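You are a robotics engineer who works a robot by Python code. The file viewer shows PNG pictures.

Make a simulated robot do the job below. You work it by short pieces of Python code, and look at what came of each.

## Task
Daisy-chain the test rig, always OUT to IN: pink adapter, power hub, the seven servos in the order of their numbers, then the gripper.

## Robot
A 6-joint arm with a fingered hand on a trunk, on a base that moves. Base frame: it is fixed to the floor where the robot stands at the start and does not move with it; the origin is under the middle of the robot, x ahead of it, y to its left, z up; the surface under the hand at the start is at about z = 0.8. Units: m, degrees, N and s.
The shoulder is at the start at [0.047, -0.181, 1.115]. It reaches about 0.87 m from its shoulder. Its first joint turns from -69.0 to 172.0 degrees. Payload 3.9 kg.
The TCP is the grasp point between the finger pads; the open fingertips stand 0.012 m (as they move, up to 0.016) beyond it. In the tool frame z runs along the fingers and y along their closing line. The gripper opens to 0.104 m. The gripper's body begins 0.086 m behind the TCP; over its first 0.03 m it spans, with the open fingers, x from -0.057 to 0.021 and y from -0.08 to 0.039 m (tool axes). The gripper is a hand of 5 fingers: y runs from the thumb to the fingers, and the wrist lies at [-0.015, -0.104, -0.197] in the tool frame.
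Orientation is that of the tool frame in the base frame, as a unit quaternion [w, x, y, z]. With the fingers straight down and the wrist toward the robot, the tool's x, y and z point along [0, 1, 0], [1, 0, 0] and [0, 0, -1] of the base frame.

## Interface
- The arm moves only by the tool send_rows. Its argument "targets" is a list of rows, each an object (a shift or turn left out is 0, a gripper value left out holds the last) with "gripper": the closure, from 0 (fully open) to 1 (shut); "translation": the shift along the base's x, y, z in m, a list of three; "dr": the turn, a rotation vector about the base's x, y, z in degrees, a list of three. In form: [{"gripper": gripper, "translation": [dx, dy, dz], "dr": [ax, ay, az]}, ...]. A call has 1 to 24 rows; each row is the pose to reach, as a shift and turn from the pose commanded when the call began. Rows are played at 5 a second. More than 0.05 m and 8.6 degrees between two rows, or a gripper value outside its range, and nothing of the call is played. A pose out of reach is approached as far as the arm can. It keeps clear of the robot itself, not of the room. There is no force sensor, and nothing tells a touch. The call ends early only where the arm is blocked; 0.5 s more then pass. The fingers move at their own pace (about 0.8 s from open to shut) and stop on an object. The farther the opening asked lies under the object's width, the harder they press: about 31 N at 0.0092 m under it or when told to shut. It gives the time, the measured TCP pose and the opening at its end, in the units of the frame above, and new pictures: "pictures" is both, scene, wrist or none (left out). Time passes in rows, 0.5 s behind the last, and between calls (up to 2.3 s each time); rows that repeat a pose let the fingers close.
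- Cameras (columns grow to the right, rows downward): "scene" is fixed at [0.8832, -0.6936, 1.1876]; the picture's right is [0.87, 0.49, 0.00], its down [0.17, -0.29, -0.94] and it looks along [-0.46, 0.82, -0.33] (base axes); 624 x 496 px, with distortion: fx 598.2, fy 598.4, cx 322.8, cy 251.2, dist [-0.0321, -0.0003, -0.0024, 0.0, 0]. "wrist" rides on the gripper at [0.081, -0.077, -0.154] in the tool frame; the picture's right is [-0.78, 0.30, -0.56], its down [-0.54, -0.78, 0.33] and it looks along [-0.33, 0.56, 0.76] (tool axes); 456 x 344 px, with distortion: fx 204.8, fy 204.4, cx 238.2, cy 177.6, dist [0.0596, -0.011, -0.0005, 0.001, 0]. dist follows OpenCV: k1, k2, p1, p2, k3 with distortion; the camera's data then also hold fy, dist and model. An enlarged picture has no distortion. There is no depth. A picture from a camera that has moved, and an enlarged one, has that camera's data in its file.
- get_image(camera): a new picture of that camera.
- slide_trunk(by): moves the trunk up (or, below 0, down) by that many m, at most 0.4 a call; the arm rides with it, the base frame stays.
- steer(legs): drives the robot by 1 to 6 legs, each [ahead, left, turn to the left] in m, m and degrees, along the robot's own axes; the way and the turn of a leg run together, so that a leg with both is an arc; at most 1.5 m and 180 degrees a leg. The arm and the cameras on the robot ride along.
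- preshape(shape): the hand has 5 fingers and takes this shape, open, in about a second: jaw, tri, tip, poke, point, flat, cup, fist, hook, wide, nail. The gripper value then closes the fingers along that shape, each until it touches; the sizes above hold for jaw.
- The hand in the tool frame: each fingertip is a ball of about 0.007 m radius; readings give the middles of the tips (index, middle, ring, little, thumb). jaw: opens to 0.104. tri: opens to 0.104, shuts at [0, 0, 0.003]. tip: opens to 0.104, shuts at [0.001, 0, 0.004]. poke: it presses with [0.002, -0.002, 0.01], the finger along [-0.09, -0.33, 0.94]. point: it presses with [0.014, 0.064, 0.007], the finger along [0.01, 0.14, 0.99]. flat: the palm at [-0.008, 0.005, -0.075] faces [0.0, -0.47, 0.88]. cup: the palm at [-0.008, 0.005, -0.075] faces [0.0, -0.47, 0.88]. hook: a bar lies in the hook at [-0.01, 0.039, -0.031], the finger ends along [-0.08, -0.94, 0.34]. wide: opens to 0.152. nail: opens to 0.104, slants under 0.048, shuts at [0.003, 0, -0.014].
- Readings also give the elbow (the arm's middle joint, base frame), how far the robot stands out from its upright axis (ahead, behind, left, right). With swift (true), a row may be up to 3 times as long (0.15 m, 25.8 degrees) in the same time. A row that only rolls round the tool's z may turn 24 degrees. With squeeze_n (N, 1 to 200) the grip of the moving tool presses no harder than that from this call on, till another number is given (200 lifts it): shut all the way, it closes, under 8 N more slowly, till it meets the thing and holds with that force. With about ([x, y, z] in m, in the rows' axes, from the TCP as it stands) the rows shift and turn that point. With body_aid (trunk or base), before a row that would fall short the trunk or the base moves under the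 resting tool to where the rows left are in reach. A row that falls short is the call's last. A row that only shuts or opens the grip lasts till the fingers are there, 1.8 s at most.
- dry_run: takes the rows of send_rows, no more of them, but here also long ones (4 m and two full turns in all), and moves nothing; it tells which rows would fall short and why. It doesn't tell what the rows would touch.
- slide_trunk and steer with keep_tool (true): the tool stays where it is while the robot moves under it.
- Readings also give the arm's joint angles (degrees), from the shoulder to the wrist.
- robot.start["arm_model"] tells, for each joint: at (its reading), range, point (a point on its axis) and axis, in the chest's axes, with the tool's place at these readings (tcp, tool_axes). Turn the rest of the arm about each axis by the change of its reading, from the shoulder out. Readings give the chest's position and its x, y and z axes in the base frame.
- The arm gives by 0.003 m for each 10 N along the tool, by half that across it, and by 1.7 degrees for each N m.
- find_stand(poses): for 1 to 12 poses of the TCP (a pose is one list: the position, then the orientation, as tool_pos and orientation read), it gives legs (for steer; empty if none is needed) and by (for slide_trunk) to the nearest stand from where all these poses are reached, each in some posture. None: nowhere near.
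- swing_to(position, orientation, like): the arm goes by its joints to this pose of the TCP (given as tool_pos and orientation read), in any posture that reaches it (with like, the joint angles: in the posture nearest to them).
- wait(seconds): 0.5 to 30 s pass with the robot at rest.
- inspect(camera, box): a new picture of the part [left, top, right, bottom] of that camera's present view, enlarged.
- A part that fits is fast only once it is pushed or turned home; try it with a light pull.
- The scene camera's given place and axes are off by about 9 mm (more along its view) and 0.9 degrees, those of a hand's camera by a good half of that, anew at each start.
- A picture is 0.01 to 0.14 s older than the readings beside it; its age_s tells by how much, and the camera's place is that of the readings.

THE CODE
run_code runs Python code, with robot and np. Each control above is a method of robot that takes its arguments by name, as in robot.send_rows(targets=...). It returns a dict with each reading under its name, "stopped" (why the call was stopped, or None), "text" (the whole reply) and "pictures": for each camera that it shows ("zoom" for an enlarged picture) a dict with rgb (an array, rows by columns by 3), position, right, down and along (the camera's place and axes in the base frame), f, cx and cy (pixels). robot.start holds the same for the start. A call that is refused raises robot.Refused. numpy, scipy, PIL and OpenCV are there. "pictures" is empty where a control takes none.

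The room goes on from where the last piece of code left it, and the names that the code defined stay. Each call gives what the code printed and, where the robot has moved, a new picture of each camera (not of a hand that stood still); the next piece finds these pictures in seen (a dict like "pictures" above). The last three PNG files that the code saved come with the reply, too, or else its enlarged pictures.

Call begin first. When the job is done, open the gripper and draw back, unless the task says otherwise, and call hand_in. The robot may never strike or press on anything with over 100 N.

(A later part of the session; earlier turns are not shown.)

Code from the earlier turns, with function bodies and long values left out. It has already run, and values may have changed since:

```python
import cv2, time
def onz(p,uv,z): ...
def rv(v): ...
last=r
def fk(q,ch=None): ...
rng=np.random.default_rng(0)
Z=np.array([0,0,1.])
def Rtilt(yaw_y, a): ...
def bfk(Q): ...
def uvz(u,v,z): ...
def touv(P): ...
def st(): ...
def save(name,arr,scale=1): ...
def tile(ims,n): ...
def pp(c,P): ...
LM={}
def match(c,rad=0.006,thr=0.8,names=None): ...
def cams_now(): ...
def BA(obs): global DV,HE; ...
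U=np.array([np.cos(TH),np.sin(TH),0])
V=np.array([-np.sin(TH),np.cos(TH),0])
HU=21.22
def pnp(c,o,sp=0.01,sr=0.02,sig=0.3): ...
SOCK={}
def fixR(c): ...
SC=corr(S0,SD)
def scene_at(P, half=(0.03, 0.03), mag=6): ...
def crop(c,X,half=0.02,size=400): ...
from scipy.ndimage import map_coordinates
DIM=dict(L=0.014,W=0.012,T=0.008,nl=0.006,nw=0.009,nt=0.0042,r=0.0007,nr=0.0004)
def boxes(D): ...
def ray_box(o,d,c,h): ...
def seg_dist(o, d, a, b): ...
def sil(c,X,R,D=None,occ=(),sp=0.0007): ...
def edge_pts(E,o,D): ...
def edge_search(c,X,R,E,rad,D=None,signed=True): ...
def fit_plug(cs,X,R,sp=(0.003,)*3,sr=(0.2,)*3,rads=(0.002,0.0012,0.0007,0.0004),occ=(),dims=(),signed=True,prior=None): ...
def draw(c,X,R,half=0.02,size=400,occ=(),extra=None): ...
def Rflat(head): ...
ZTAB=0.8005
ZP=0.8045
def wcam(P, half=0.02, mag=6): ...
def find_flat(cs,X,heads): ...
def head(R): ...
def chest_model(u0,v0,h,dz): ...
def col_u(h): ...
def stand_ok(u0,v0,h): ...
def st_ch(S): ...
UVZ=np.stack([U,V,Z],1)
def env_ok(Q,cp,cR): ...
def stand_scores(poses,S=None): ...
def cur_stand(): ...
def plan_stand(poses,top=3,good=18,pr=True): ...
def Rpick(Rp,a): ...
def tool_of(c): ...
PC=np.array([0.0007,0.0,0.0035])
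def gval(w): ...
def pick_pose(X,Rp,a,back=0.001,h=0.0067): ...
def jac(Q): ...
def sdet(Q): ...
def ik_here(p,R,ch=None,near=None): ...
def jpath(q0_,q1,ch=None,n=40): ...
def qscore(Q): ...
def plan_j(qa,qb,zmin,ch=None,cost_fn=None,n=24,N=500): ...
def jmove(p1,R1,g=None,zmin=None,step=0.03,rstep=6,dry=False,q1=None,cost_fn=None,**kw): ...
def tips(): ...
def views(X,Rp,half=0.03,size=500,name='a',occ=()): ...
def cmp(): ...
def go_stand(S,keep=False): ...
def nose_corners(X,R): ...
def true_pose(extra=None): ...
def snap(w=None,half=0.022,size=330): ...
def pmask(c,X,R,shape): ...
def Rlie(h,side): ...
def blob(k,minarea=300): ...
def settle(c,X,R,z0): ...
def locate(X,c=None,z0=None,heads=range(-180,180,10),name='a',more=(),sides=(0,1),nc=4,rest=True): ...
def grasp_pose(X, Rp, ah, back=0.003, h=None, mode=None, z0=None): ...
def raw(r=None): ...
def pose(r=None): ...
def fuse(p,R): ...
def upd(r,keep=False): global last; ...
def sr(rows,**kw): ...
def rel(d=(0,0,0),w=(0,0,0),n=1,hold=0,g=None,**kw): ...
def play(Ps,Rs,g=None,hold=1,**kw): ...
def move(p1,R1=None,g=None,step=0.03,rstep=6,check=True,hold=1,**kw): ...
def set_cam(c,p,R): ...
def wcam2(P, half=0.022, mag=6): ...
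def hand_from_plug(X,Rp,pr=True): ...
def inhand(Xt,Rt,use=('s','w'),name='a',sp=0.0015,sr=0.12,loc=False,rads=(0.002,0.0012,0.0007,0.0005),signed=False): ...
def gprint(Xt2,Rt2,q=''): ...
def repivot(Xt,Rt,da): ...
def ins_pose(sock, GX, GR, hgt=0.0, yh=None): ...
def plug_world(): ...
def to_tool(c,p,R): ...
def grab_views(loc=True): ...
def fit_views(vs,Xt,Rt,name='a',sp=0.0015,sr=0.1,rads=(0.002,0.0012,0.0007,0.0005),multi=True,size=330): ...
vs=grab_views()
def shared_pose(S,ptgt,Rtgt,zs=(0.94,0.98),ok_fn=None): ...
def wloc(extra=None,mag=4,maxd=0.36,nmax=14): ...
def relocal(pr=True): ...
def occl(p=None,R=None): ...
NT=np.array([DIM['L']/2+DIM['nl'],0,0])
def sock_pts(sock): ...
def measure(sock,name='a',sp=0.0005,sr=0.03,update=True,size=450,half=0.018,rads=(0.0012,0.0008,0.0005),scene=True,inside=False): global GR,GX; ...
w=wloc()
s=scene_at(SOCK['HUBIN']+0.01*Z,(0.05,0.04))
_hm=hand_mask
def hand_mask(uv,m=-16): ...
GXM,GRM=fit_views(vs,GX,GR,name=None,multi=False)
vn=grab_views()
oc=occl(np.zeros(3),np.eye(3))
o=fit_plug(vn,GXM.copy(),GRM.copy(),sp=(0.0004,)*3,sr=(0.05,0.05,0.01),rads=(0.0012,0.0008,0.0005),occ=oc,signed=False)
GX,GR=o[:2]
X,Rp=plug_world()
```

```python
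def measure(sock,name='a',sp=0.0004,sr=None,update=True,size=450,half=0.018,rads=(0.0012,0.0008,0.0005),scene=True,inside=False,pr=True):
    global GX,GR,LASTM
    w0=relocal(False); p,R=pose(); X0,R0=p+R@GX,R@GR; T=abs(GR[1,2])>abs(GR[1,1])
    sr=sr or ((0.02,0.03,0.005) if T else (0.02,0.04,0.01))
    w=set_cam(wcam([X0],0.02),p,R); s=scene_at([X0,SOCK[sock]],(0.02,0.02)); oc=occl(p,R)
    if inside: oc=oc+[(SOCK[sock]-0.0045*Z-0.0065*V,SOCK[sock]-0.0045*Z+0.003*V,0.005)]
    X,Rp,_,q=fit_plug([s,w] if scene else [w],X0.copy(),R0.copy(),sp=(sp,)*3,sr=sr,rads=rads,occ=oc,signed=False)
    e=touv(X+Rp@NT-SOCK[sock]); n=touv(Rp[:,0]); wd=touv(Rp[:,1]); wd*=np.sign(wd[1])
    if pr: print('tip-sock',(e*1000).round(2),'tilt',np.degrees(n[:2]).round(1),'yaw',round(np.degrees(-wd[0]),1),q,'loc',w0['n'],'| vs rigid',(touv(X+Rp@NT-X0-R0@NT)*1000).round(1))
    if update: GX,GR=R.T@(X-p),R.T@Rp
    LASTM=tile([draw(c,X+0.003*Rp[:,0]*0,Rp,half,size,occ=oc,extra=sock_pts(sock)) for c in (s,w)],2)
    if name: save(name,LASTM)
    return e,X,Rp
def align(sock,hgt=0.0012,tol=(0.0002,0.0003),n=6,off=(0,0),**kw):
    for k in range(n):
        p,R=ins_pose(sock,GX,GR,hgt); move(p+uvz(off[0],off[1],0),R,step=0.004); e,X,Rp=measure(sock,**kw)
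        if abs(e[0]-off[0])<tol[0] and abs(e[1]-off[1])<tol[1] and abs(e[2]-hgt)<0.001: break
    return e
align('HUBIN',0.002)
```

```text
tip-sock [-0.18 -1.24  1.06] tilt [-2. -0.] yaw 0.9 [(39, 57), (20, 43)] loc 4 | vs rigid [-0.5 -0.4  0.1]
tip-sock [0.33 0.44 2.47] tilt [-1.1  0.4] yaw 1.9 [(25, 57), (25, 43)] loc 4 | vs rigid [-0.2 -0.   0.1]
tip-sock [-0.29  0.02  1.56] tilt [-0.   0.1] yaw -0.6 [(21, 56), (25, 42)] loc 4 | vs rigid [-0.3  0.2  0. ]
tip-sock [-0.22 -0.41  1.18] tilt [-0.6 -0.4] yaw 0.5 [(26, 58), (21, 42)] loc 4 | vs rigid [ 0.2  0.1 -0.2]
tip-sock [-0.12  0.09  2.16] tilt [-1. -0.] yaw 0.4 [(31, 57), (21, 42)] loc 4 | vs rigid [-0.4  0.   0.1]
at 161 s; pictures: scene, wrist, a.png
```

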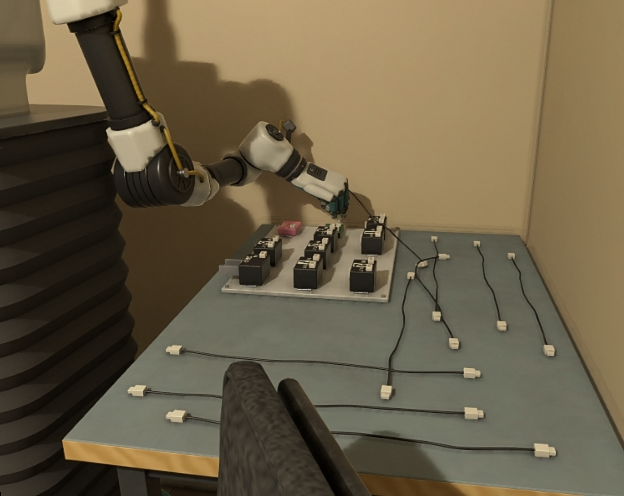

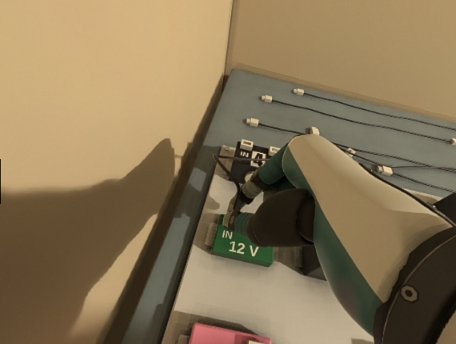

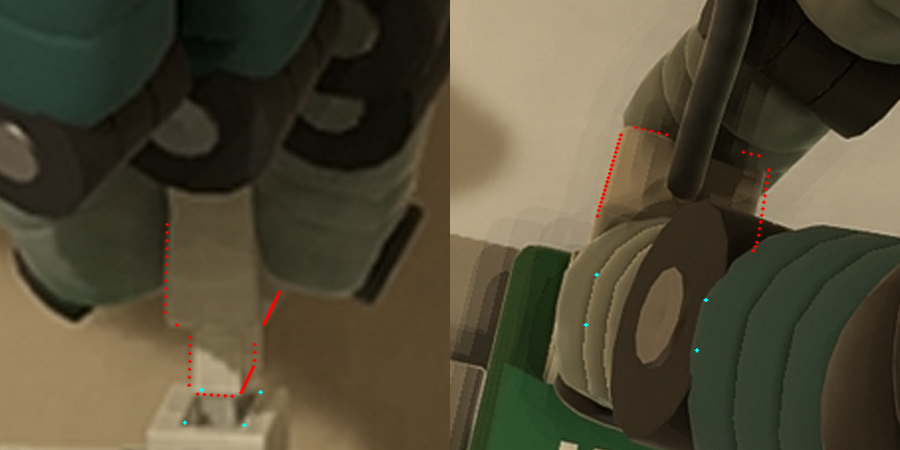

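```python
def edge_search(c,X,R,E,rad,D=None,signed=True):
    D=D or DIM; o=R.T@(c['position']-X); P,N=edge_pts(E,o,D); Pw=X+P@R.T; Nw=N@R.T
    if 'gc' not in c:
        im=cv2.GaussianBlur(c['rgb'].astype(np.float32),(0,0),0.8*c.get('s',1)); r,g,b=im[...,0],im[...,1],im[...,2]
        c['gc']=[(r+g+b)/3,2.0*cv2.GaussianBlur(r-g,(0,0),0.7),1.2*cv2.GaussianBlur(g-b,(0,0),0.7)]
    p=pp(c,Pw); n=(pp(c,Pw+Nw*1e-4)-p)/1e-4; sc=np.linalg.norm(n,axis=1); ds=0.00005; h=max(2,int(round(0.6/np.median(sc)/ds)))
    m=int(round(rad/ds))+h; s=np.arange(-m,m+1)*ds; xy=p[:,None]+n[:,None]*s[None,:,None]
    Is=[map_coordinates(ch,[xy[...,1],xy[...,0]],order=1,mode='nearest') for ch in c['gc']]; Gs=[-(I[:,2*h:]-I[:,:-2*h]) for I in Is]; s=s[h:-h]
    G=np.sqrt(sum(g*g for g in Gs))
    if signed: G=np.where(Gs[0]>0,G,0.3*G)
    k=(G*np.exp(-0.5*(s/(rad*1.3))**2)).argmax(1); j=np.arange(len(k))
    for _ in range(6):
        k=np.clip(k,1,len(s)-2); k=k+(G[j,k+1]>G[j,k]).astype(int)-((G[j,k-1]>G[j,k])&(G[j,k+1]<=G[j,k])).astype(int)
    okk=(k>=1)&(k<=len(s)-2); k=np.clip(k,1,len(s)-2)
    g=G[j,k]; den=G[j,k-1]-2*g+G[j,k+1]; off=s[k]+ds*np.clip(0.5*(G[j,k-1]-G[j,k+1])/np.where(den<0,den,-1e9),-1,1)
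    w=np.clip((g/(Is[0][j,k+h]+20)-0.015)/0.07,0,1)*okk
    return p+n*off[:,None],n/sc[:,None],sc,w
e,X,Rp=measure('HUBIN',size=600,sp=0.0006,sr=(0.03,0.05,0.005))
```

```text
tip-sock [0.34 0.3  2.03] tilt [ 0.8 -0.2] yaw -2.7 [(37, 53), (29, 42)] loc 4 | vs rigid [ 0.5  0.2 -0.3]
at 161 s; pictures: a.png
```

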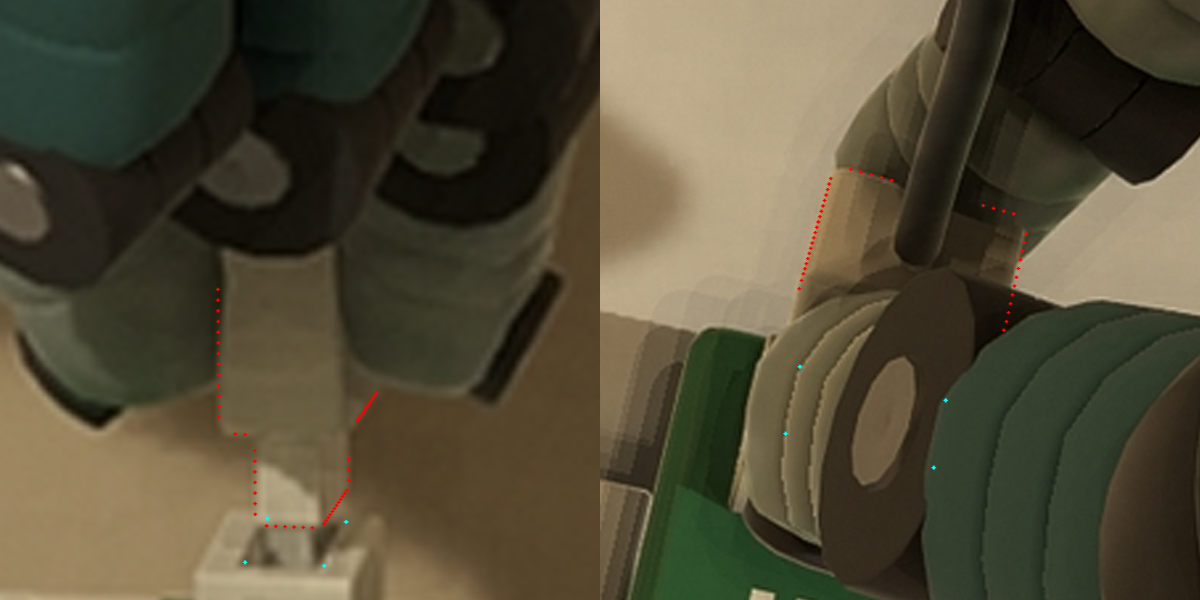

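```python
G0=(GX.copy(),GR.copy())
rows=[{'translation':list(map(float,uvz(-e[0],-e[1],z)))} for z in (0,-0.001,-0.002,-0.003,-0.0045,-0.0045)]
sr(rows); e,X,Rp=measure('HUBIN',size=600,sp=0.001,sr=(0.03,0.05,0.05),update=False,inside=True,rads=(0.002,0.0012,0.0006))
```

```text
tip-sock [-0.31 -0.13 -0.6 ] tilt [ 1.8 -1.7] yaw 2.2 [(29, 53), (28, 34)] loc 3 | vs rigid [-0.2 -0.3  0.7]
at 162 s; pictures: scene, wrist, a.png
```

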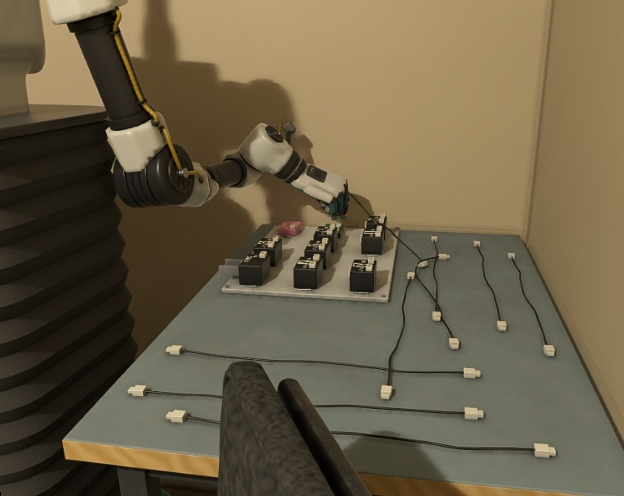

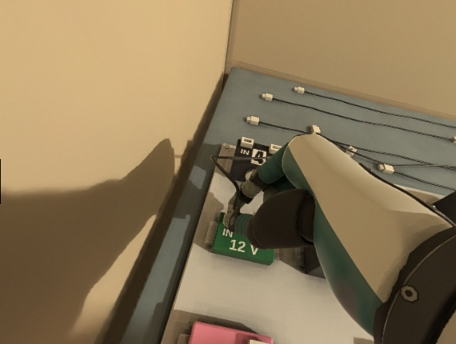

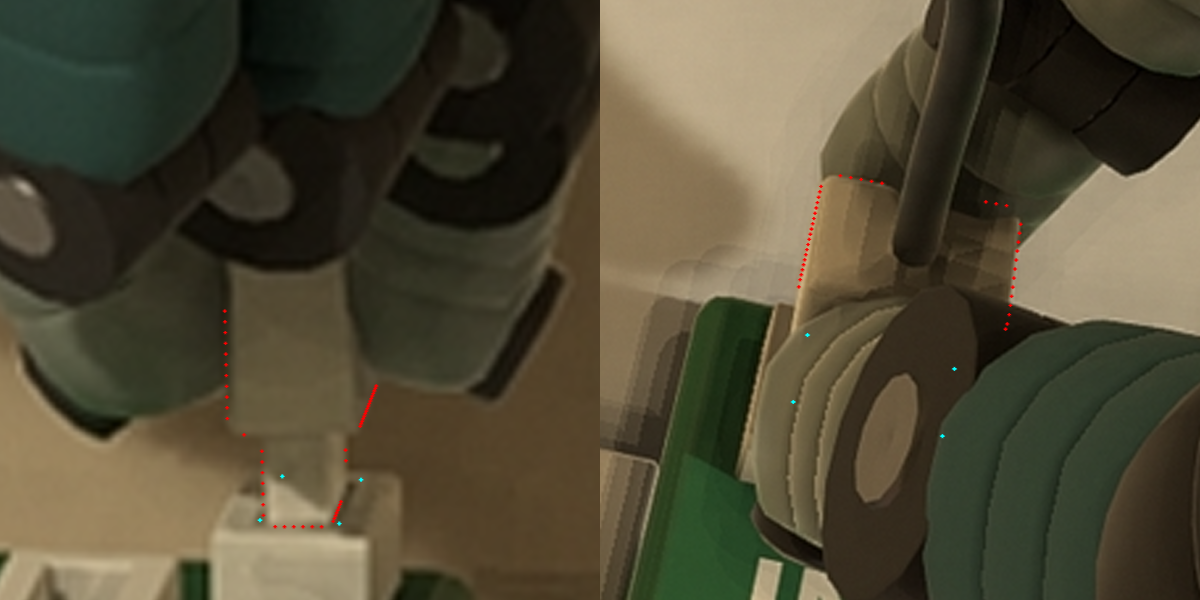

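```python
def rows_uvz(L,**k): return [dict({'translation':list(map(float,uvz(*np.array(x)/1000)))},**k) for x in L]
def look(sock,half=0.014,size=400):
    s=scene_at([SOCK[sock]+0.005*Z],(0.022,0.022)); k=crop(s,SOCK[sock]+0.005*Z,half,size); im=np.clip(k['rgb'].astype(float)*170/np.percentile(k['rgb'],98),0,255).astype(np.uint8)
    for x,y in pp(k,sock_pts(sock)): cv2.circle(im,(int(x*16),int(y*16)),20,(0,255,255),-1,cv2.LINE_AA,4)
    return im
ims=[look('HUBIN')]
sr(rows_uvz([(0,0.4,1.2),(0.2,1.0,1.2),(0.2,1.2,0),(0.2,1.2,-0.5)])); ims.append(look('HUBIN'))
e,X,Rp=measure('HUBIN',name=None,sp=0.001,sr=(0.03,0.05,0.05),update=False,inside=True,rads=(0.002,0.0012,0.0006))
save('a',np.hstack(ims))
```

```text
tip-sock [-0.59  0.49 -1.37] tilt [-0.3 -2.4] yaw 3.8 [(39, 54), (21, 29)] loc 3 | vs rigid [-0.3 -0.5  0.4]
at 164 s; pictures: scene, wrist, a.png
```

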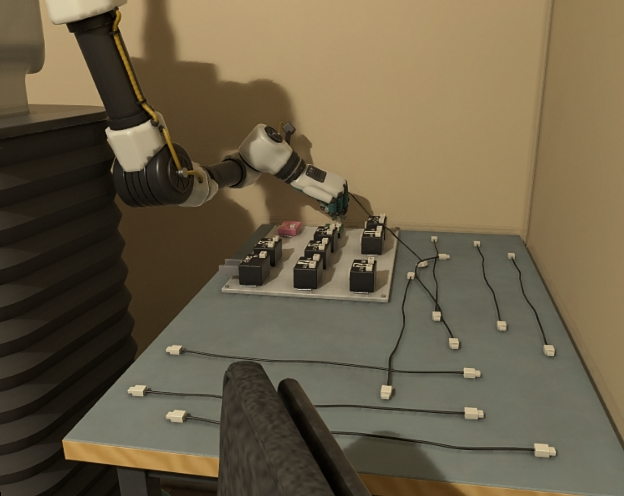

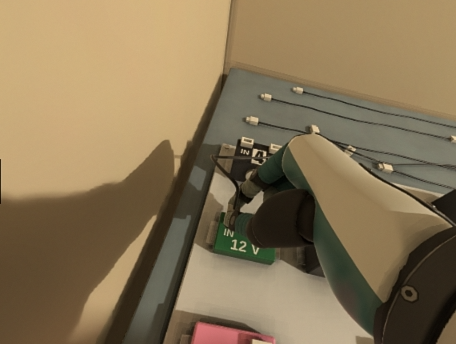

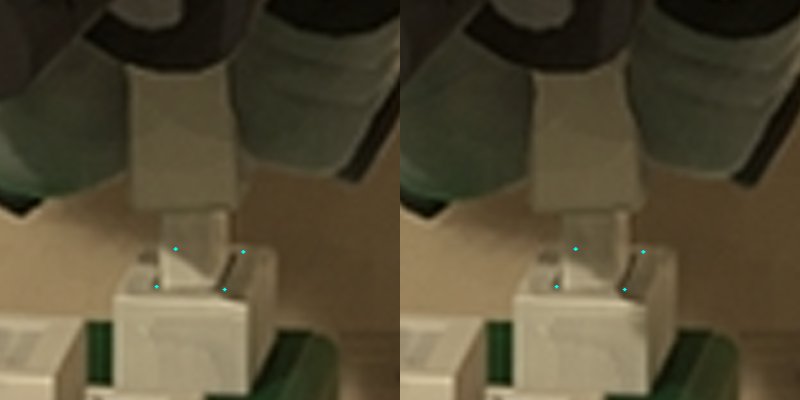

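```python
def plug_target(sock,GR):
    T=abs(GR[1,2])>abs(GR[1,1]); y=U if T else V; k=2 if T else 1
    Rp=np.zeros((3,3)); Rp[:,0]=-Z; Rp[:,k]=y*np.sign(GR[1,k]); Rp[:,3-k]=np.cross(Rp[:,0],Rp[:,k])*(1 if k==1 else -1); return Rp
def corner_pose(sock,su,sv,tu,tv,cu,cv,cz,G=None):
    # top leans by tu,tv degrees toward (su,sv); the low corner lies cu,cv mm inside its flush place, cz mm over the mouth
    gx,gr=G or (GX,GR); R0=plug_target(sock,gr); Rt=rv(np.radians(su*tu*V-sv*tv*U)); Rp=Rt@R0
    c0=su*DIM['nt']/2*U+sv*DIM['nw']/2*V; C=SOCK[sock]+c0+uvz(-su*cu,-sv*cv,cz)/1000
    X=C-Rt@c0-Rp@NT; R=Rp@gr.T; return X-R@gx,R
def corner_entry(sock,su,sv,tu=8,tv=10,depth=3.5,ims=None):
    K=lambda *a:corner_pose(sock,su,sv,*a)
    move(*K(tu,tv,0.9,1.5,1.2),step=0.003,rstep=4); e,X,Rp=measure(sock,name=None)
    if ims is not None: ims.append(look(sock))
    L=[K(tu,tv,0.9,1.5,0.5),K(tu,tv,0.9,1.5,-0.5),K(tu,tv,0.7,1.3,-1.2),K(tu,tv,0.1,0.7,-1.6),K(tu,tv,-0.5,0,-2),K(tu,tv,-0.8,-0.7,-2.4),K(tu,tv,-0.8,-0.9,-2.6)]
    play([a for a,b in L],[b for a,b in L],hold=0)
    if ims is not None: ims.append(look(sock))
    L=[K(tu*f,tv*f,-0.8*min(1,f+0.4),-0.9*min(1,f+0.4),-2.6-(depth-2.6)*(1-f)) for f in (0.75,0.5,0.25,0)]+[K(0,0,0,0,-depth)]
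    play([a for a,b in L],[b for a,b in L],hold=1)
    if ims is not None: ims.append(look(sock))
rel([0,0,0.005],n=2,hold=1); measure('HUBIN',name=None,sr=(0.05,0.05,0.005)); gprint(GX,GR)
ims=[]; corner_entry('HUBIN',1,1,ims=ims)
e,X,Rp=measure('HUBIN',name='b',sp=0.001,sr=(0.03,0.05,0.05),update=False,inside=True,rads=(0.002,0.0012,0.0006))
save('a',np.hstack(ims))
```

```text
tip-sock [0.79 0.19 2.44] tilt [ 4.4 -0.4] yaw 1.4 [(25, 49), (10, 42)] loc 4 | vs rigid [ 0.5 -1.6  0.2]
in hand [-1.   1.2  5.2] T a 63.5 n.y -2.1 roll 9.9 pinch in plug [-2.2 -0.9  1.2] 
tip-sock [ 0.49 -0.49  1.59] tilt [ -2.5 -10.1] yaw 0.5 [(21, 66), (17, 45)] loc 4 | vs rigid [ 1.2 -0.  -0.3]
tip-sock [ 1.13 -2.13 -4.06] tilt [ 2.7 -0.9] yaw -1.1 [(6, 25)] loc 5 | vs rigid [ 1.  -0.4 -0.8]
at 170 s; pictures: scene, wrist, b.png, a.png
```

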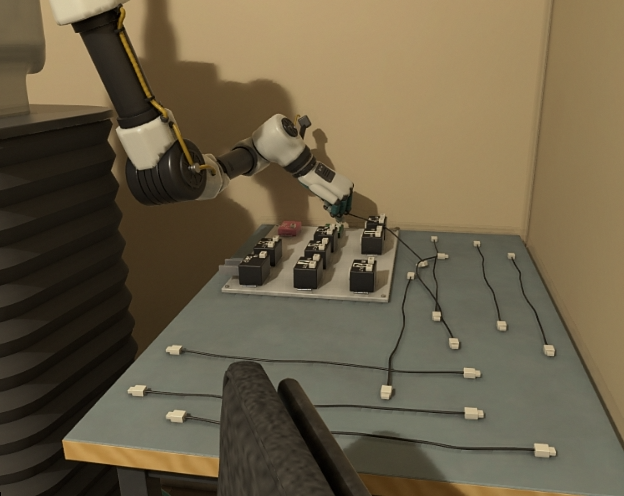

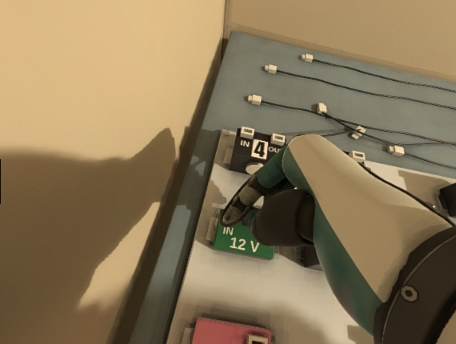

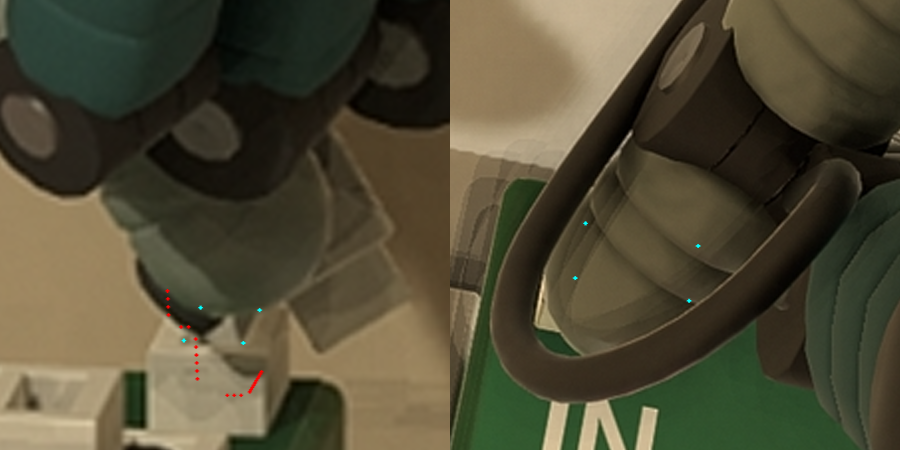

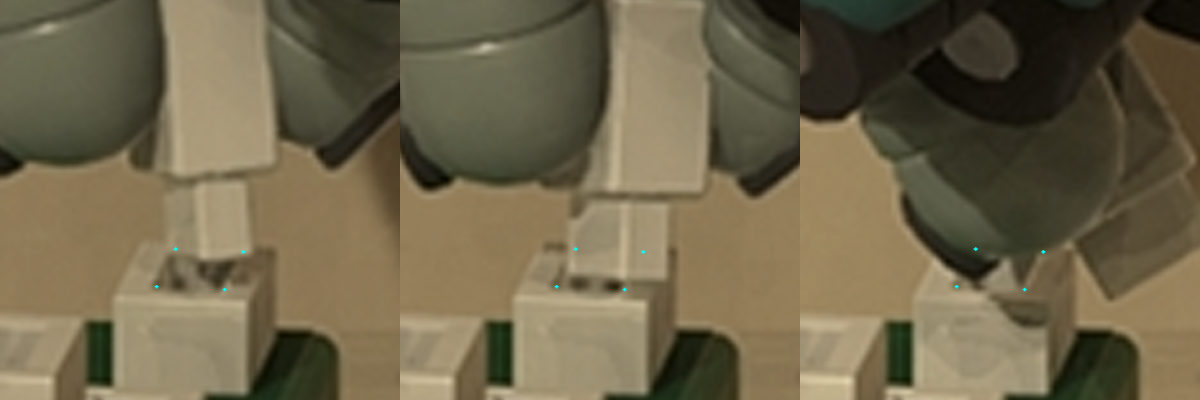

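```python
print(last['fingertips'],last['grip_width'])
rel([0,0,0.03],n=4,hold=1,g=1.0,squeeze_n=7); print(last['fingertips'],last['grip_width'])
p,R=pose(); s=scene_at(p,(0.04,0.04)); w=wcam([p],0.03)
save('a',tile([crop(s,p,0.035,500)['rgb'],crop(w,p,0.03,500)['rgb']],2))
```

```text
[[0.0044, -0.0062, -0.0005], [-0.0092, -0.0007, -0.0586], [-0.0246, -0.0047, -0.0658], [-0.0368, -0.0055, -0.0713], [-0.0097, 0.0078, -0.0029]] 0.0
[[0.0044, -0.0062, -0.0005], [-0.0087, -0.0015, -0.058], [-0.0255, -0.0048, -0.0618], [-0.0363, -0.007, -0.0673], [-0.0095, 0.0062, -0.0032]] 0.0
at 172 s; pictures: scene, wrist, a.png
```

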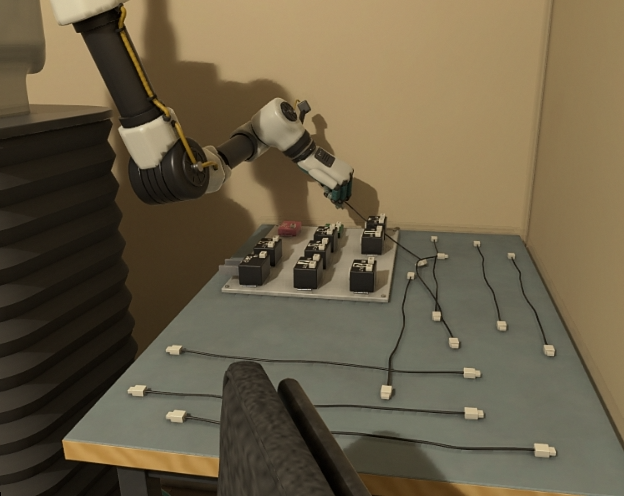

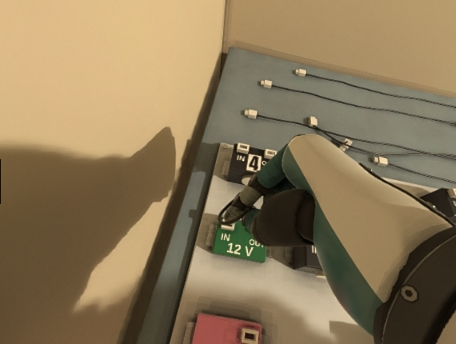

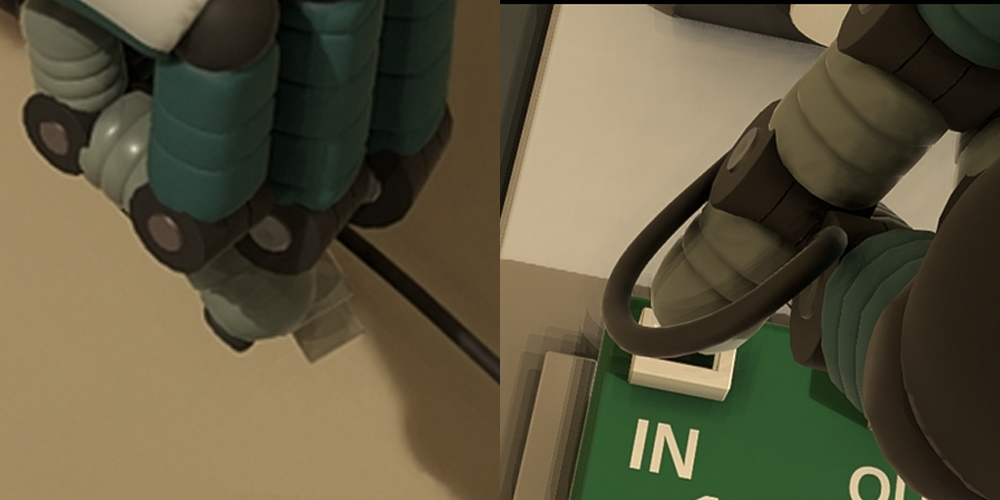

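```python
jmove(uvz(0.43,0.13,0.96),Rtilt(HU+40,0),zmin=0.93); st()
go_stand([-0.045,-0.165,78,0.2]); st()
jmove(uvz(0.55,-0.2,0.86),Rtilt(HU+0,20),zmin=0.88); st()
move(uvz(0.55,-0.215,0.825)); st()
p,R=pose(); s=scene_at(p,(0.05,0.04)); save('a',s['rgb'])
```

```text
t 174.9 uvz [0.43   0.1296 0.9605] w 0.0 q [-30.7, 74.4, 0.0, 122.5, 21.4, -66.7, 89.0] base [-0.0123, -0.1857, 103.1] trunk [-0.425, 0.032]
stand [-0.046 -0.163 78.3    0.199]
t 177.9 uvz [ 0.5429 -0.1084  0.9592] w 0.0 q [-31.2, 75.0, 0.0, 122.6, 20.9, -66.4, 90.0] base [0.016, -0.1682, 78.3] trunk [-0.424, 0.033]
t 180.1 uvz [ 0.5503 -0.1998  0.8603] w 0.0 q [-14.0, 36.2, 0.0, 103.0, -6.7, -86.8, 60.3] base [0.0159, -0.1682, 78.3] trunk [-0.424, 0.033]
t 181.2 uvz [ 0.5496 -0.2146  0.8252] w 0.0 q [-15.6, 34.2, 0.0, 97.6, -9.0, -80.2, 61.8] base [0.0159, -0.1682, 78.3] trunk [-0.424, 0.033]
at 182 s; pictures: scene, wrist, a.png
```

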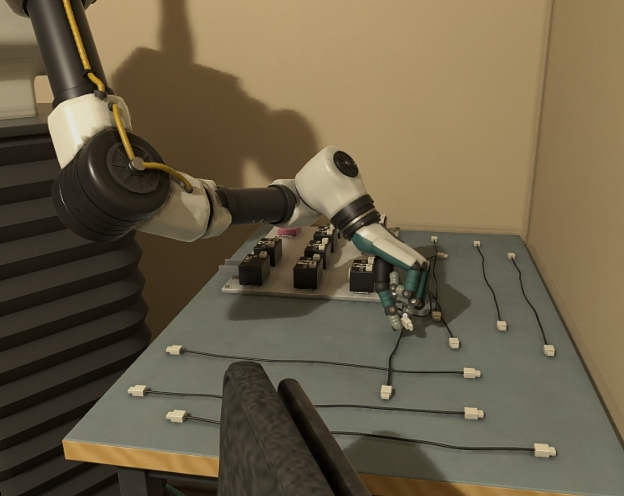

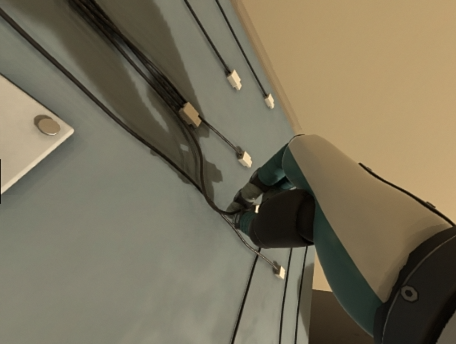

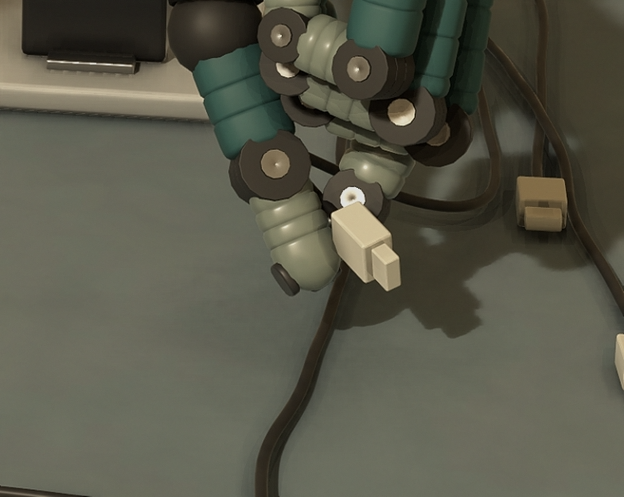

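```python
move(uvz(0.50,-0.21,0.82)); move(uvz(0.50,-0.215,0.813)); rel(g=gval(0.03),hold=1); rel([0,0,0.06],n=4,hold=1); st(); print(last['fingertips'])
s=scene_at(uvz(0.56,-0.08,0.81),(0.16,0.09),3); save('a',s['rgb'])
```

```text
t 186.8 uvz [ 0.4991 -0.2155  0.8724] w 0.031 q [-23.4, 37.0, 0.0, 114.5, -7.8, -91.4, 65.4] base [0.0159, -0.1682, 78.3] trunk [-0.424, 0.033]
[[-0.0001, 0.0227, 0.0038], [-0.0087, -0.0041, -0.047], [-0.025, -0.0076, -0.0546], [-0.0357, -0.0083, -0.062], [-0.0002, -0.0225, 0.0025]]
at 187 s; pictures: scene, wrist, a.png
```

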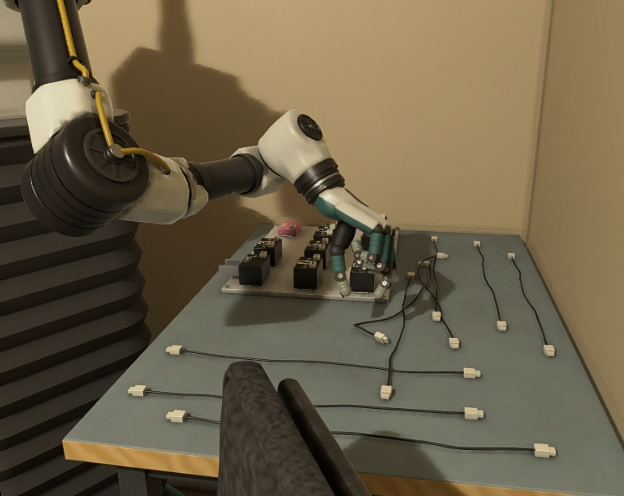

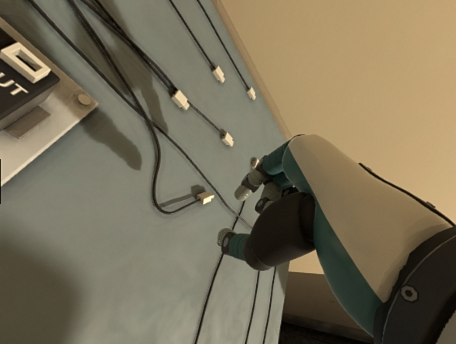

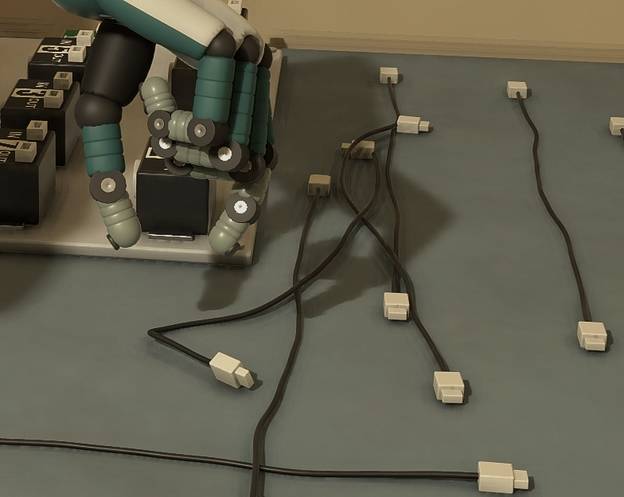

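```python
X,Rp=locate(onz(SC,[(381,337)],ZP)[0],heads=range(-90,10,10))
w=relocal(); w=set_cam(wcam([X],0.025),*pose()); s=scene_at(X,(0.03,0.03))
o=fit_plug([s,w],X.copy(),Rp.copy(),sp=(0.002,)*3,sr=(0.15,)*3,rads=(0.002,0.001,0.0006)); print(touv(o[0]),head(o[1]),o[1][2],o[3])
save('a',tile([draw(c,o[0],o[1],0.022,400) for c in (s,w)],2)); X,Rp=o[:2]
```

```text
plug [ 0.5264 -0.2246  0.8072] head -38.3 up [-0.    0.87 -0.49] score 1.1 iou 0.76 next [(1.08, 0, 29), (0.58, 1, -10), (0.46, 0, -35)]
reloc failed 0
[ 0.5263 -0.2246  0.8072] -38.43183255994319 [-0.0037  0.8744 -0.4852] [(80, 87), (40, 86)]
at 187 s; pictures: a.png
```

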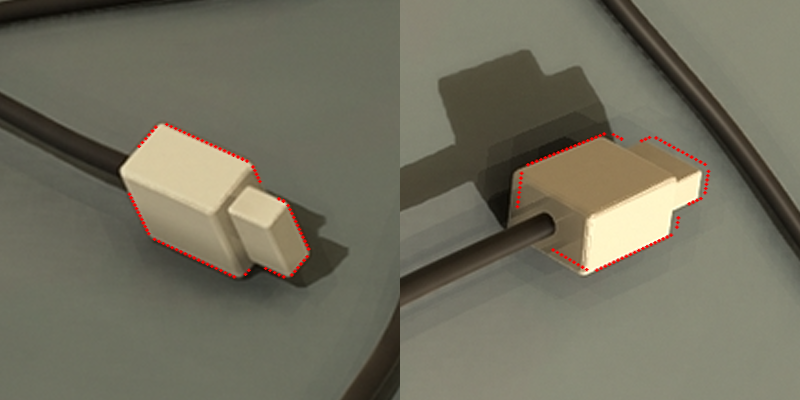

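```python
SQ=6
QL=rng.uniform([-40,10,0,40,-50,-100,-110],[50,75,0,125,125,-30,130],(150000,7)); _p,_R,_,_=bfk(QL); QL=QL[(qscore(QL)>14)&(_R[:,2,2]<-0.7)&(np.abs(_R[:,2,1])<0.3)]; QLp,QLR,_,_=bfk(QL); print(len(QL))
def stand_seq(S):
    c=cur_stand(); dz=max(S[3],c[3]); hs=np.linspace(c[2],S[2],8); worst=max(col_u(h) for h in hs); Ss=[c,np.r_[c[:3],dz]]
    if abs(S[2]-c[2])<=1 or c[0]+worst<0.2: mid=c[:2]
    elif S[0]+worst<0.2: mid=np.array(S[:2])
    else: mid=np.array([0.2-worst,S[1]])
    return Ss+[np.r_[mid,c[2]+a*(S[2]-c[2]),dz] for a in (0,0.5,1)]+[np.r_[S[:3],dz],np.array(S,float)]
def travel(S,ptgt,Rtgt,anchor=None,zmin=0.95,reach=0.31,g=None):
    if np.abs((np.array(S)-cur_stand())/[0.008,0.008,1.5,0.01]).max()<1: return
    Ss=stand_seq(S); ok=np.ones(len(QL),bool); p0,R0=pose()
    for k,s in enumerate(Ss):
        cp,cR=chest_model(*s); P=QLp@cR.T+cp; T=P@UVZ
        ok&=(T[:,2]>zmin)&(T[:,0]>0.3)&(T[:,0]<0.7)&(T[:,1]>-0.38)&(T[:,1]<0.23)
        if anchor is not None: ok&=np.linalg.norm(P-anchor,axis=1)<reach
        i=np.where(ok)[0]; ok[i]=env_ok(QL[i],np.tile(cp,(len(i),1)),np.tile(cR,(len(i),1,1))) if len(i) else False
        if k==0: Pa,Ra=P,cR@QLR
    if not ok.any(): raise RuntimeError('no riding posture')
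    ang=lambda A,B:np.arccos(np.clip((np.einsum('nij,ij->n',A,B)-1)/2,-1,1))
    cost=10*(np.linalg.norm(Pa-p0,axis=1)+np.linalg.norm(P-ptgt,axis=1))+1.5*(ang(Ra,R0)+ang(cR@QLR,Rtgt))+np.where(ok,0,999); i=cost.argmin()
    p,R=fk(QL[i]); print('ride',touv(p).round(2),'->',touv(P[i]).round(2))
    jmove(p,R,q1=QL[i],zmin=zmin-0.01,g=g,cost_fn=tether(anchor,reach)); go_stand(S)
def tether(anchor,reach=0.31):
    if anchor is None: return None
    a=touv(anchor); return lambda T,R:np.maximum(np.linalg.norm(T-a,axis=2)-np.maximum(reach,max(np.linalg.norm(T[0,0]-a),np.linalg.norm(T[0,-1]-a))),0).max(1)*100
def pick_plan(X,Rp,ah,back=0.003,z0=None,hov=0.05):
    T=abs(Rp[2,1])>abs(Rp[2,2]); z0=ZTAB if z0 is None else z0
    pk,Rk=grasp_pose(X,Rp,ah,back); h=(pk+Rk@PC)[2]-z0; hh=max(h,0.0068) if T else max(h,0.0056); pk[2]+=hh-h
    return pk,Rk,T
def pick(X,Rp,ah,back=0.003,z0=None,hov=0.05,zmin=0.92,close=True,S=None,op=None):
    global GX,GR
    pk,Rk,T=pick_plan(X,Rp,ah,back,z0); g=gval(op or (0.02 if T else 0.023))
    if S is None: S,sc,Qs=plan_stand([(pk,Rk),(pk+hov*Z,Rk)],1,good=14)
    travel(S,pk+hov*Z,Rk,g=g)
    jmove(pk+hov*Z,Rk,g=g,zmin=zmin); move(pk+0.012*Z,Rk,step=0.02); hand_from_plug(X,Rp); move(pk+0.002*Z,Rk,step=0.005); q=hand_from_plug(X,Rp)
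    move(pk,Rk,step=0.005)
    if close: grip(X,Rp,T)
def grip(X,Rp,T):
    global GX,GR
    p,R=pose(); rel(g=1.0,squeeze_n=SQ); rel(hold=3)
    n=Rp[:,0]; k=2 if T else 1; y=R[:,1]-n*(R[:,1]@n); y/=np.linalg.norm(y); R2=np.zeros((3,3)); R2[:,0]=n; R2[:,k]=y*np.sign(Rp[:,k]@y); R2[:,3-k]=np.cross(n,R2[:,k])*(1 if k==1 else -1)
    GX,GR=R.T@(X-p),R.T@R2; GX[1]=0.0005; print('tips',last['fingertips'][0],last['fingertips'][4])
    rel([0,0,0.025],n=4,hold=1); print('tips',last['fingertips'][0],last['fingertips'][4]); gprint(GX,GR)
pk,Rk,T=pick_plan(X,Rp,54); plan_stand([(pk,Rk),(pk+0.05*Z,Rk)],3,good=14)
```

```text
18986
feasible 142 current 19
   [-0.046 -0.163 78.3    0.199] 19 [[-29, 26, 93, -51, -47, 36], [-33, 31, 104, -43, -54, 31]]
   [-0.045 -0.17  75.     0.2  ] 21 [[-25, 22, 91, -52, -44, 30], [-28, 25, 103, -43, -52, 22]]
   [-0.045 -0.17  85.     0.2  ] 18 [[-36, 29, 94, -50, -53, 45], [-42, 36, 106, -42, -60, 42]]
at 187 s; pictures: none, as the robot has not moved
```

```python
pick(X,Rp,54,back=0.003,zmin=0.86)
vs=grab_views(False); GX,GR=fit_views(vs,GX,GR,size=420)
```

```text
feasible 142 current 19
   [-0.046 -0.163 78.3    0.199] 19 [[-29, 26, 93, -51, -47, 36], [-33, 31, 104, -43, -54, 31]]
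hand corr [0.4 0.9 0. ] [(62, 62)]
hand corr [-0.1  0.1  0. ] [(62, 62)]
tips [0.0007, 0.0076, 0.0045] [0.0006, -0.009, 0.0041]
tips [0.0007, 0.0076, 0.0045] [0.0006, -0.009, 0.0041]
in hand [-0.7  0.5  6.2] T a 54.3 n.y -0.0 roll 0.0 pinch in plug [-3.   0.4  0.5] 
in hand [-0.9 -1.   9. ] T a 55.6 n.y 0.5 roll 2.7 pinch in plug [-5.4  1.8 -1. ] [(58, 65), (11, 25)]
at 195 s; pictures: scene, wrist, a.png
```

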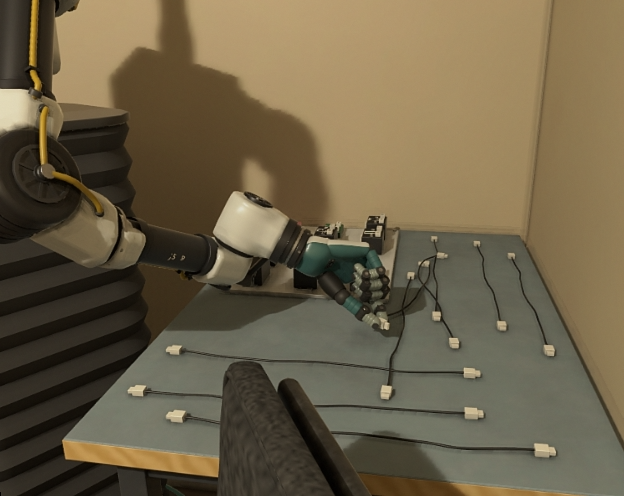

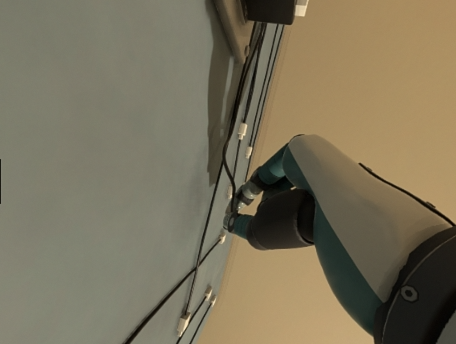

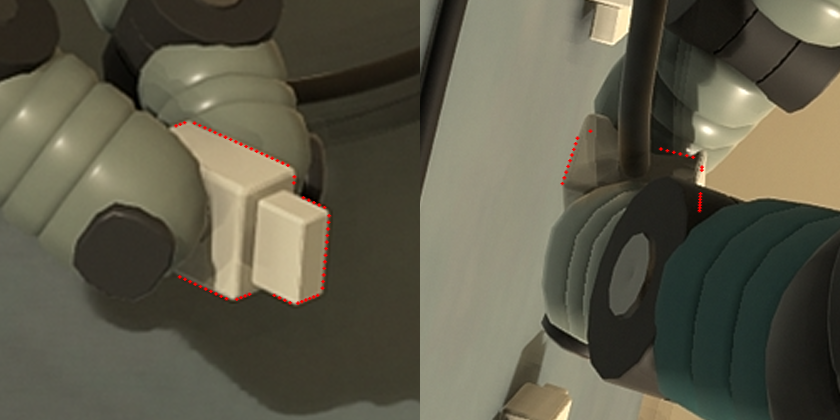

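```python
def mviews(M=None,yaws=((35,0),(80,-22))):
    M=uvz(0.47,-0.16,0.845) if M is None else M; vs=[]
    for k,(y,a) in enumerate(yaws):
        jmove(M,Rtilt(HU+y,a),zmin=M[2]); vs+=grab_views()
    return vs
move(pose()[0]+0.02*Z); vs=mviews(); print(last['fingertips'])
GX,GR=fit_views(vs,GX,GR,size=380)
```

```text
reloc [ 0.9 -0.6 -0.4] 6 0.34
reloc [0.7 1.1 0.6] 18 0.08
[[0.0007, 0.0076, 0.0045], [-0.0085, -0.0045, -0.0523], [-0.0252, -0.006, -0.0597], [-0.0375, -0.007, -0.0652], [0.0006, -0.009, 0.0041]]
in hand [-0.1 -0.3  7.7] T a 56.9 n.y 1.6 roll 1.4 pinch in plug [-3.9  1.6 -0.4] [(54, 65), (14, 30), (33, 37), (14, 30)]
at 202 s; pictures: scene, wrist, a.png
```

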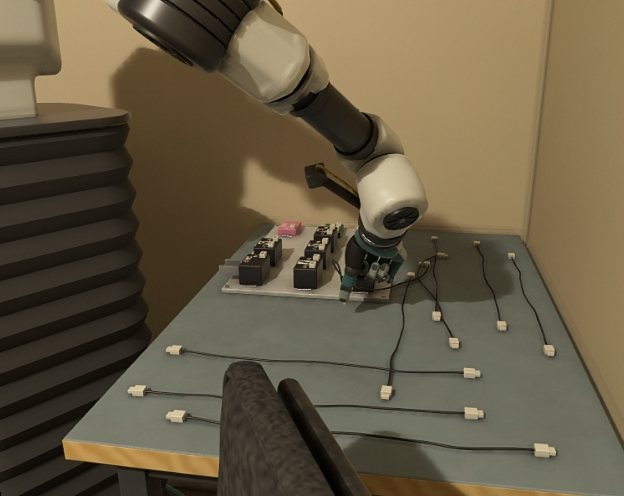

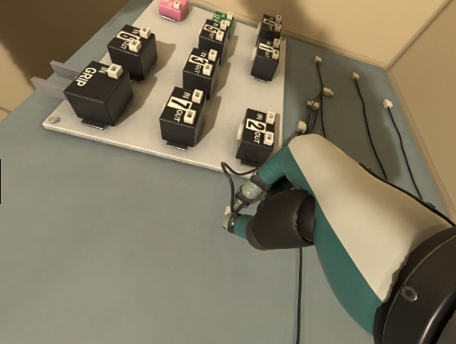

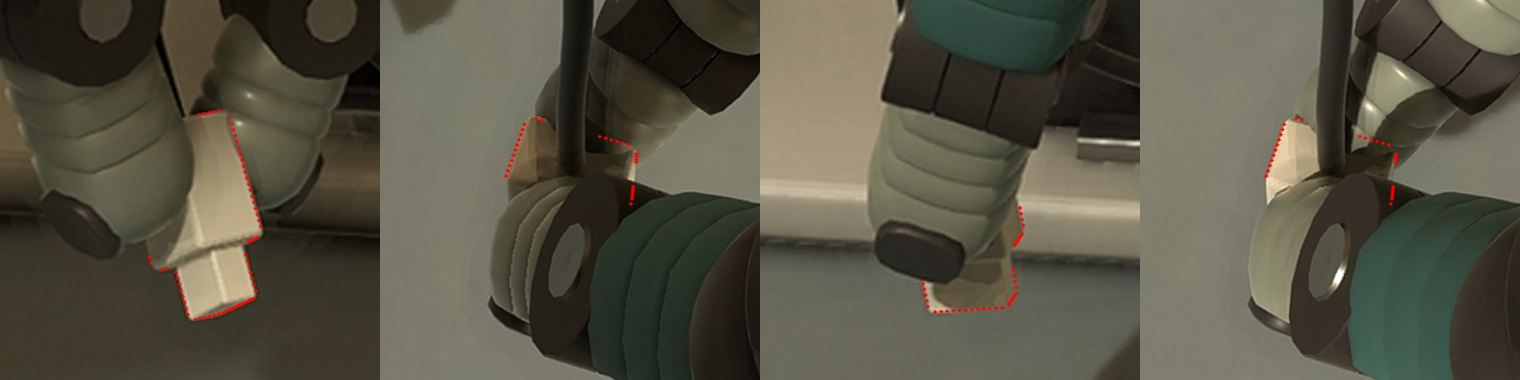

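```python
_sil=sil
def sil(c,X,R,D=None,occ=(),sp=0.0007):
    E=_sil(c,X,R,D,occ,sp)
    if len(E) and len(occ):
        P,_=edge_pts(E,R.T@(c['position']-X),D or DIM); P=X+P@R.T; ok=np.ones(len(E),bool)
        for a,b,rad in occ[:2]:
            t=np.clip((P-a)@(b-a)/((b-a)@(b-a)),0,1); ok&=np.linalg.norm(P-a-t[:,None]*(b-a),axis=1)>rad-0.0002
        E=E[ok]
    return E
GX,GR=fit_views(vs,GX,GR,name=None,multi=False)
sock='HUBIN'; K=lambda *a:corner_pose(sock,1,1,*a)
S,sc,Qs=plan_stand([ins_pose(sock,GX,GR,-0.007),K(8,10,1,1.5,0),K(8,10,1,1.5,80)],2)
move(pose()[0]+0.04*Z)
travel(S,*K(8,10,1,1.5,80)); jmove(*K(8,10,1,1.5,70),zmin=0.94); move(*K(8,10,1,1.5,20)); relocal(); move(*K(8,10,1,1.5,6)); st(); print(last['fingertips'])
measure(sock,size=550,sp=0.0006,sr=(0.05,0.05,0.03),update=False,rads=(0.0018,0.001,0.0006))
```

```text
in hand [-0.1 -0.2  7.6] T a 56.9 n.y 1.2 roll 0.9 pinch in plug [-3.9  1.6 -0.3] [(51, 54), (12, 21), (31, 38), (12, 21)]
feasible 74 current -99
   [ -0.08  -0.17 105.     0.2 ] 29 [[2, 17, 86, -23, -58, 107], [10, 23, 98, -4, -86, 94]]
   [ -0.045  -0.123 105.      0.2  ] 25 [[-8, 14, 97, -26, -60, 109], [1, 22, 110, -6, -90, 97]]
ride [ 0.53 -0.01  0.96] -> [0.37 0.22 0.96]
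stand [ -0.077  -0.169 105.      0.199]
reloc [ 0.1 -1.7 -0.3] 5 0.08
t 215.9 uvz [0.4025 0.2577 0.8566] w 0.0 q [7.7, 19.7, 0.0, 88.3, -8.4, -74.5, 96.6] base [-0.0105, -0.1854, 105.0] trunk [-0.424, 0.033]
[[0.0013, 0.0081, 0.0038], [-0.0075, -0.0039, -0.0538], [-0.0252, -0.005, -0.061], [-0.0352, -0.0068, -0.0672], [-0.001, -0.0075, 0.0026]]
tip-sock [-1.11 -1.8   7.7 ] tilt [ -9.3 -11. ] yaw 8.4 [(35, 57), (14, 19)] loc 3 | vs rigid [-0.3 -0.3  0.3]
at 216 s; pictures: scene, wrist, a.png
```

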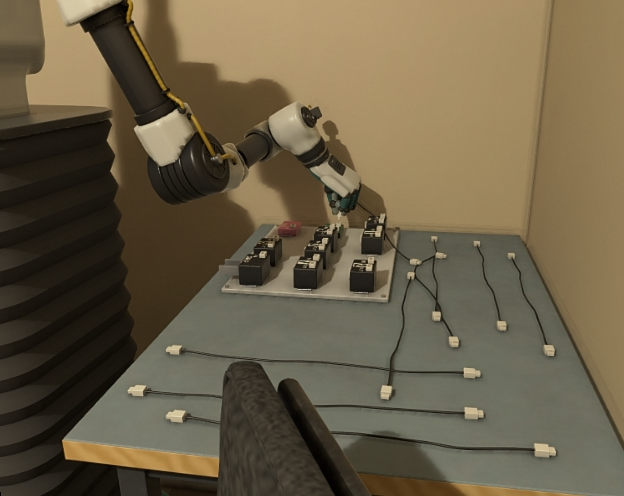

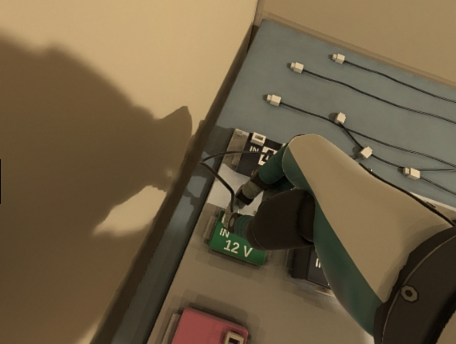

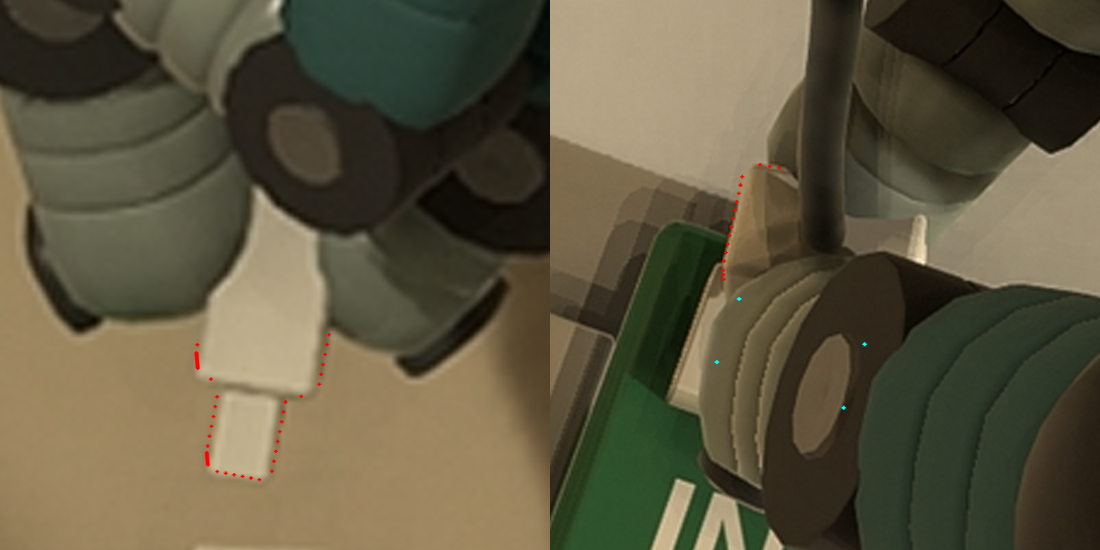

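```python
def tiproll():
    f=np.array(last['fingertips']); d=f[0]-f[4]; n=GR[:,0]; t=np.cross([0,1,0],n); return 'tips d %.1f roll %.1f ny %.1f'%(np.linalg.norm(d)*1000,np.degrees(d@t/d[1]),np.degrees(-d@n/d[1]))
rel(g=1.0,squeeze_n=4,hold=2)
measure(sock,name=None,sp=0.0006,sr=(0.1,0.05,0.02),rads=(0.0018,0.001,0.0006)); gprint(GX,GR); print(tiproll())
move(*K(8,10,0.9,1.5,2.0),step=0.003,rstep=3)
measure(sock,size=550,sp=0.0004,sr=(0.03,0.03,0.01)); gprint(GX,GR); print(tiproll())
```

```text
tip-sock [-1.55 -1.54  8.14] tilt [ -8.5 -10. ] yaw 5.5 [(43, 56), (12, 20)] loc 3 | vs rigid [-0.5 -0.1  0.2]
in hand [-0.1 -0.7  7.5] T a 56.8 n.y 0.5 roll 5.8 pinch in plug [-3.8  1.5 -0.5] 
tips d 15.8 roll 9.5 ny 0.4
tip-sock [-0.6  -0.81  3.09] tilt [-7.3 -9.7] yaw 4.7 [(34, 56), (9, 17)] loc 3 | vs rigid [-0.2  0.   0.1]
in hand [-0.1 -1.   7.4] T a 57.0 n.y 1.1 roll 9.8 pinch in plug [-3.7  1.6 -0.8] 
tips d 15.8 roll 9.5 ny -0.2
at 218 s; pictures: scene, wrist, a.png
```

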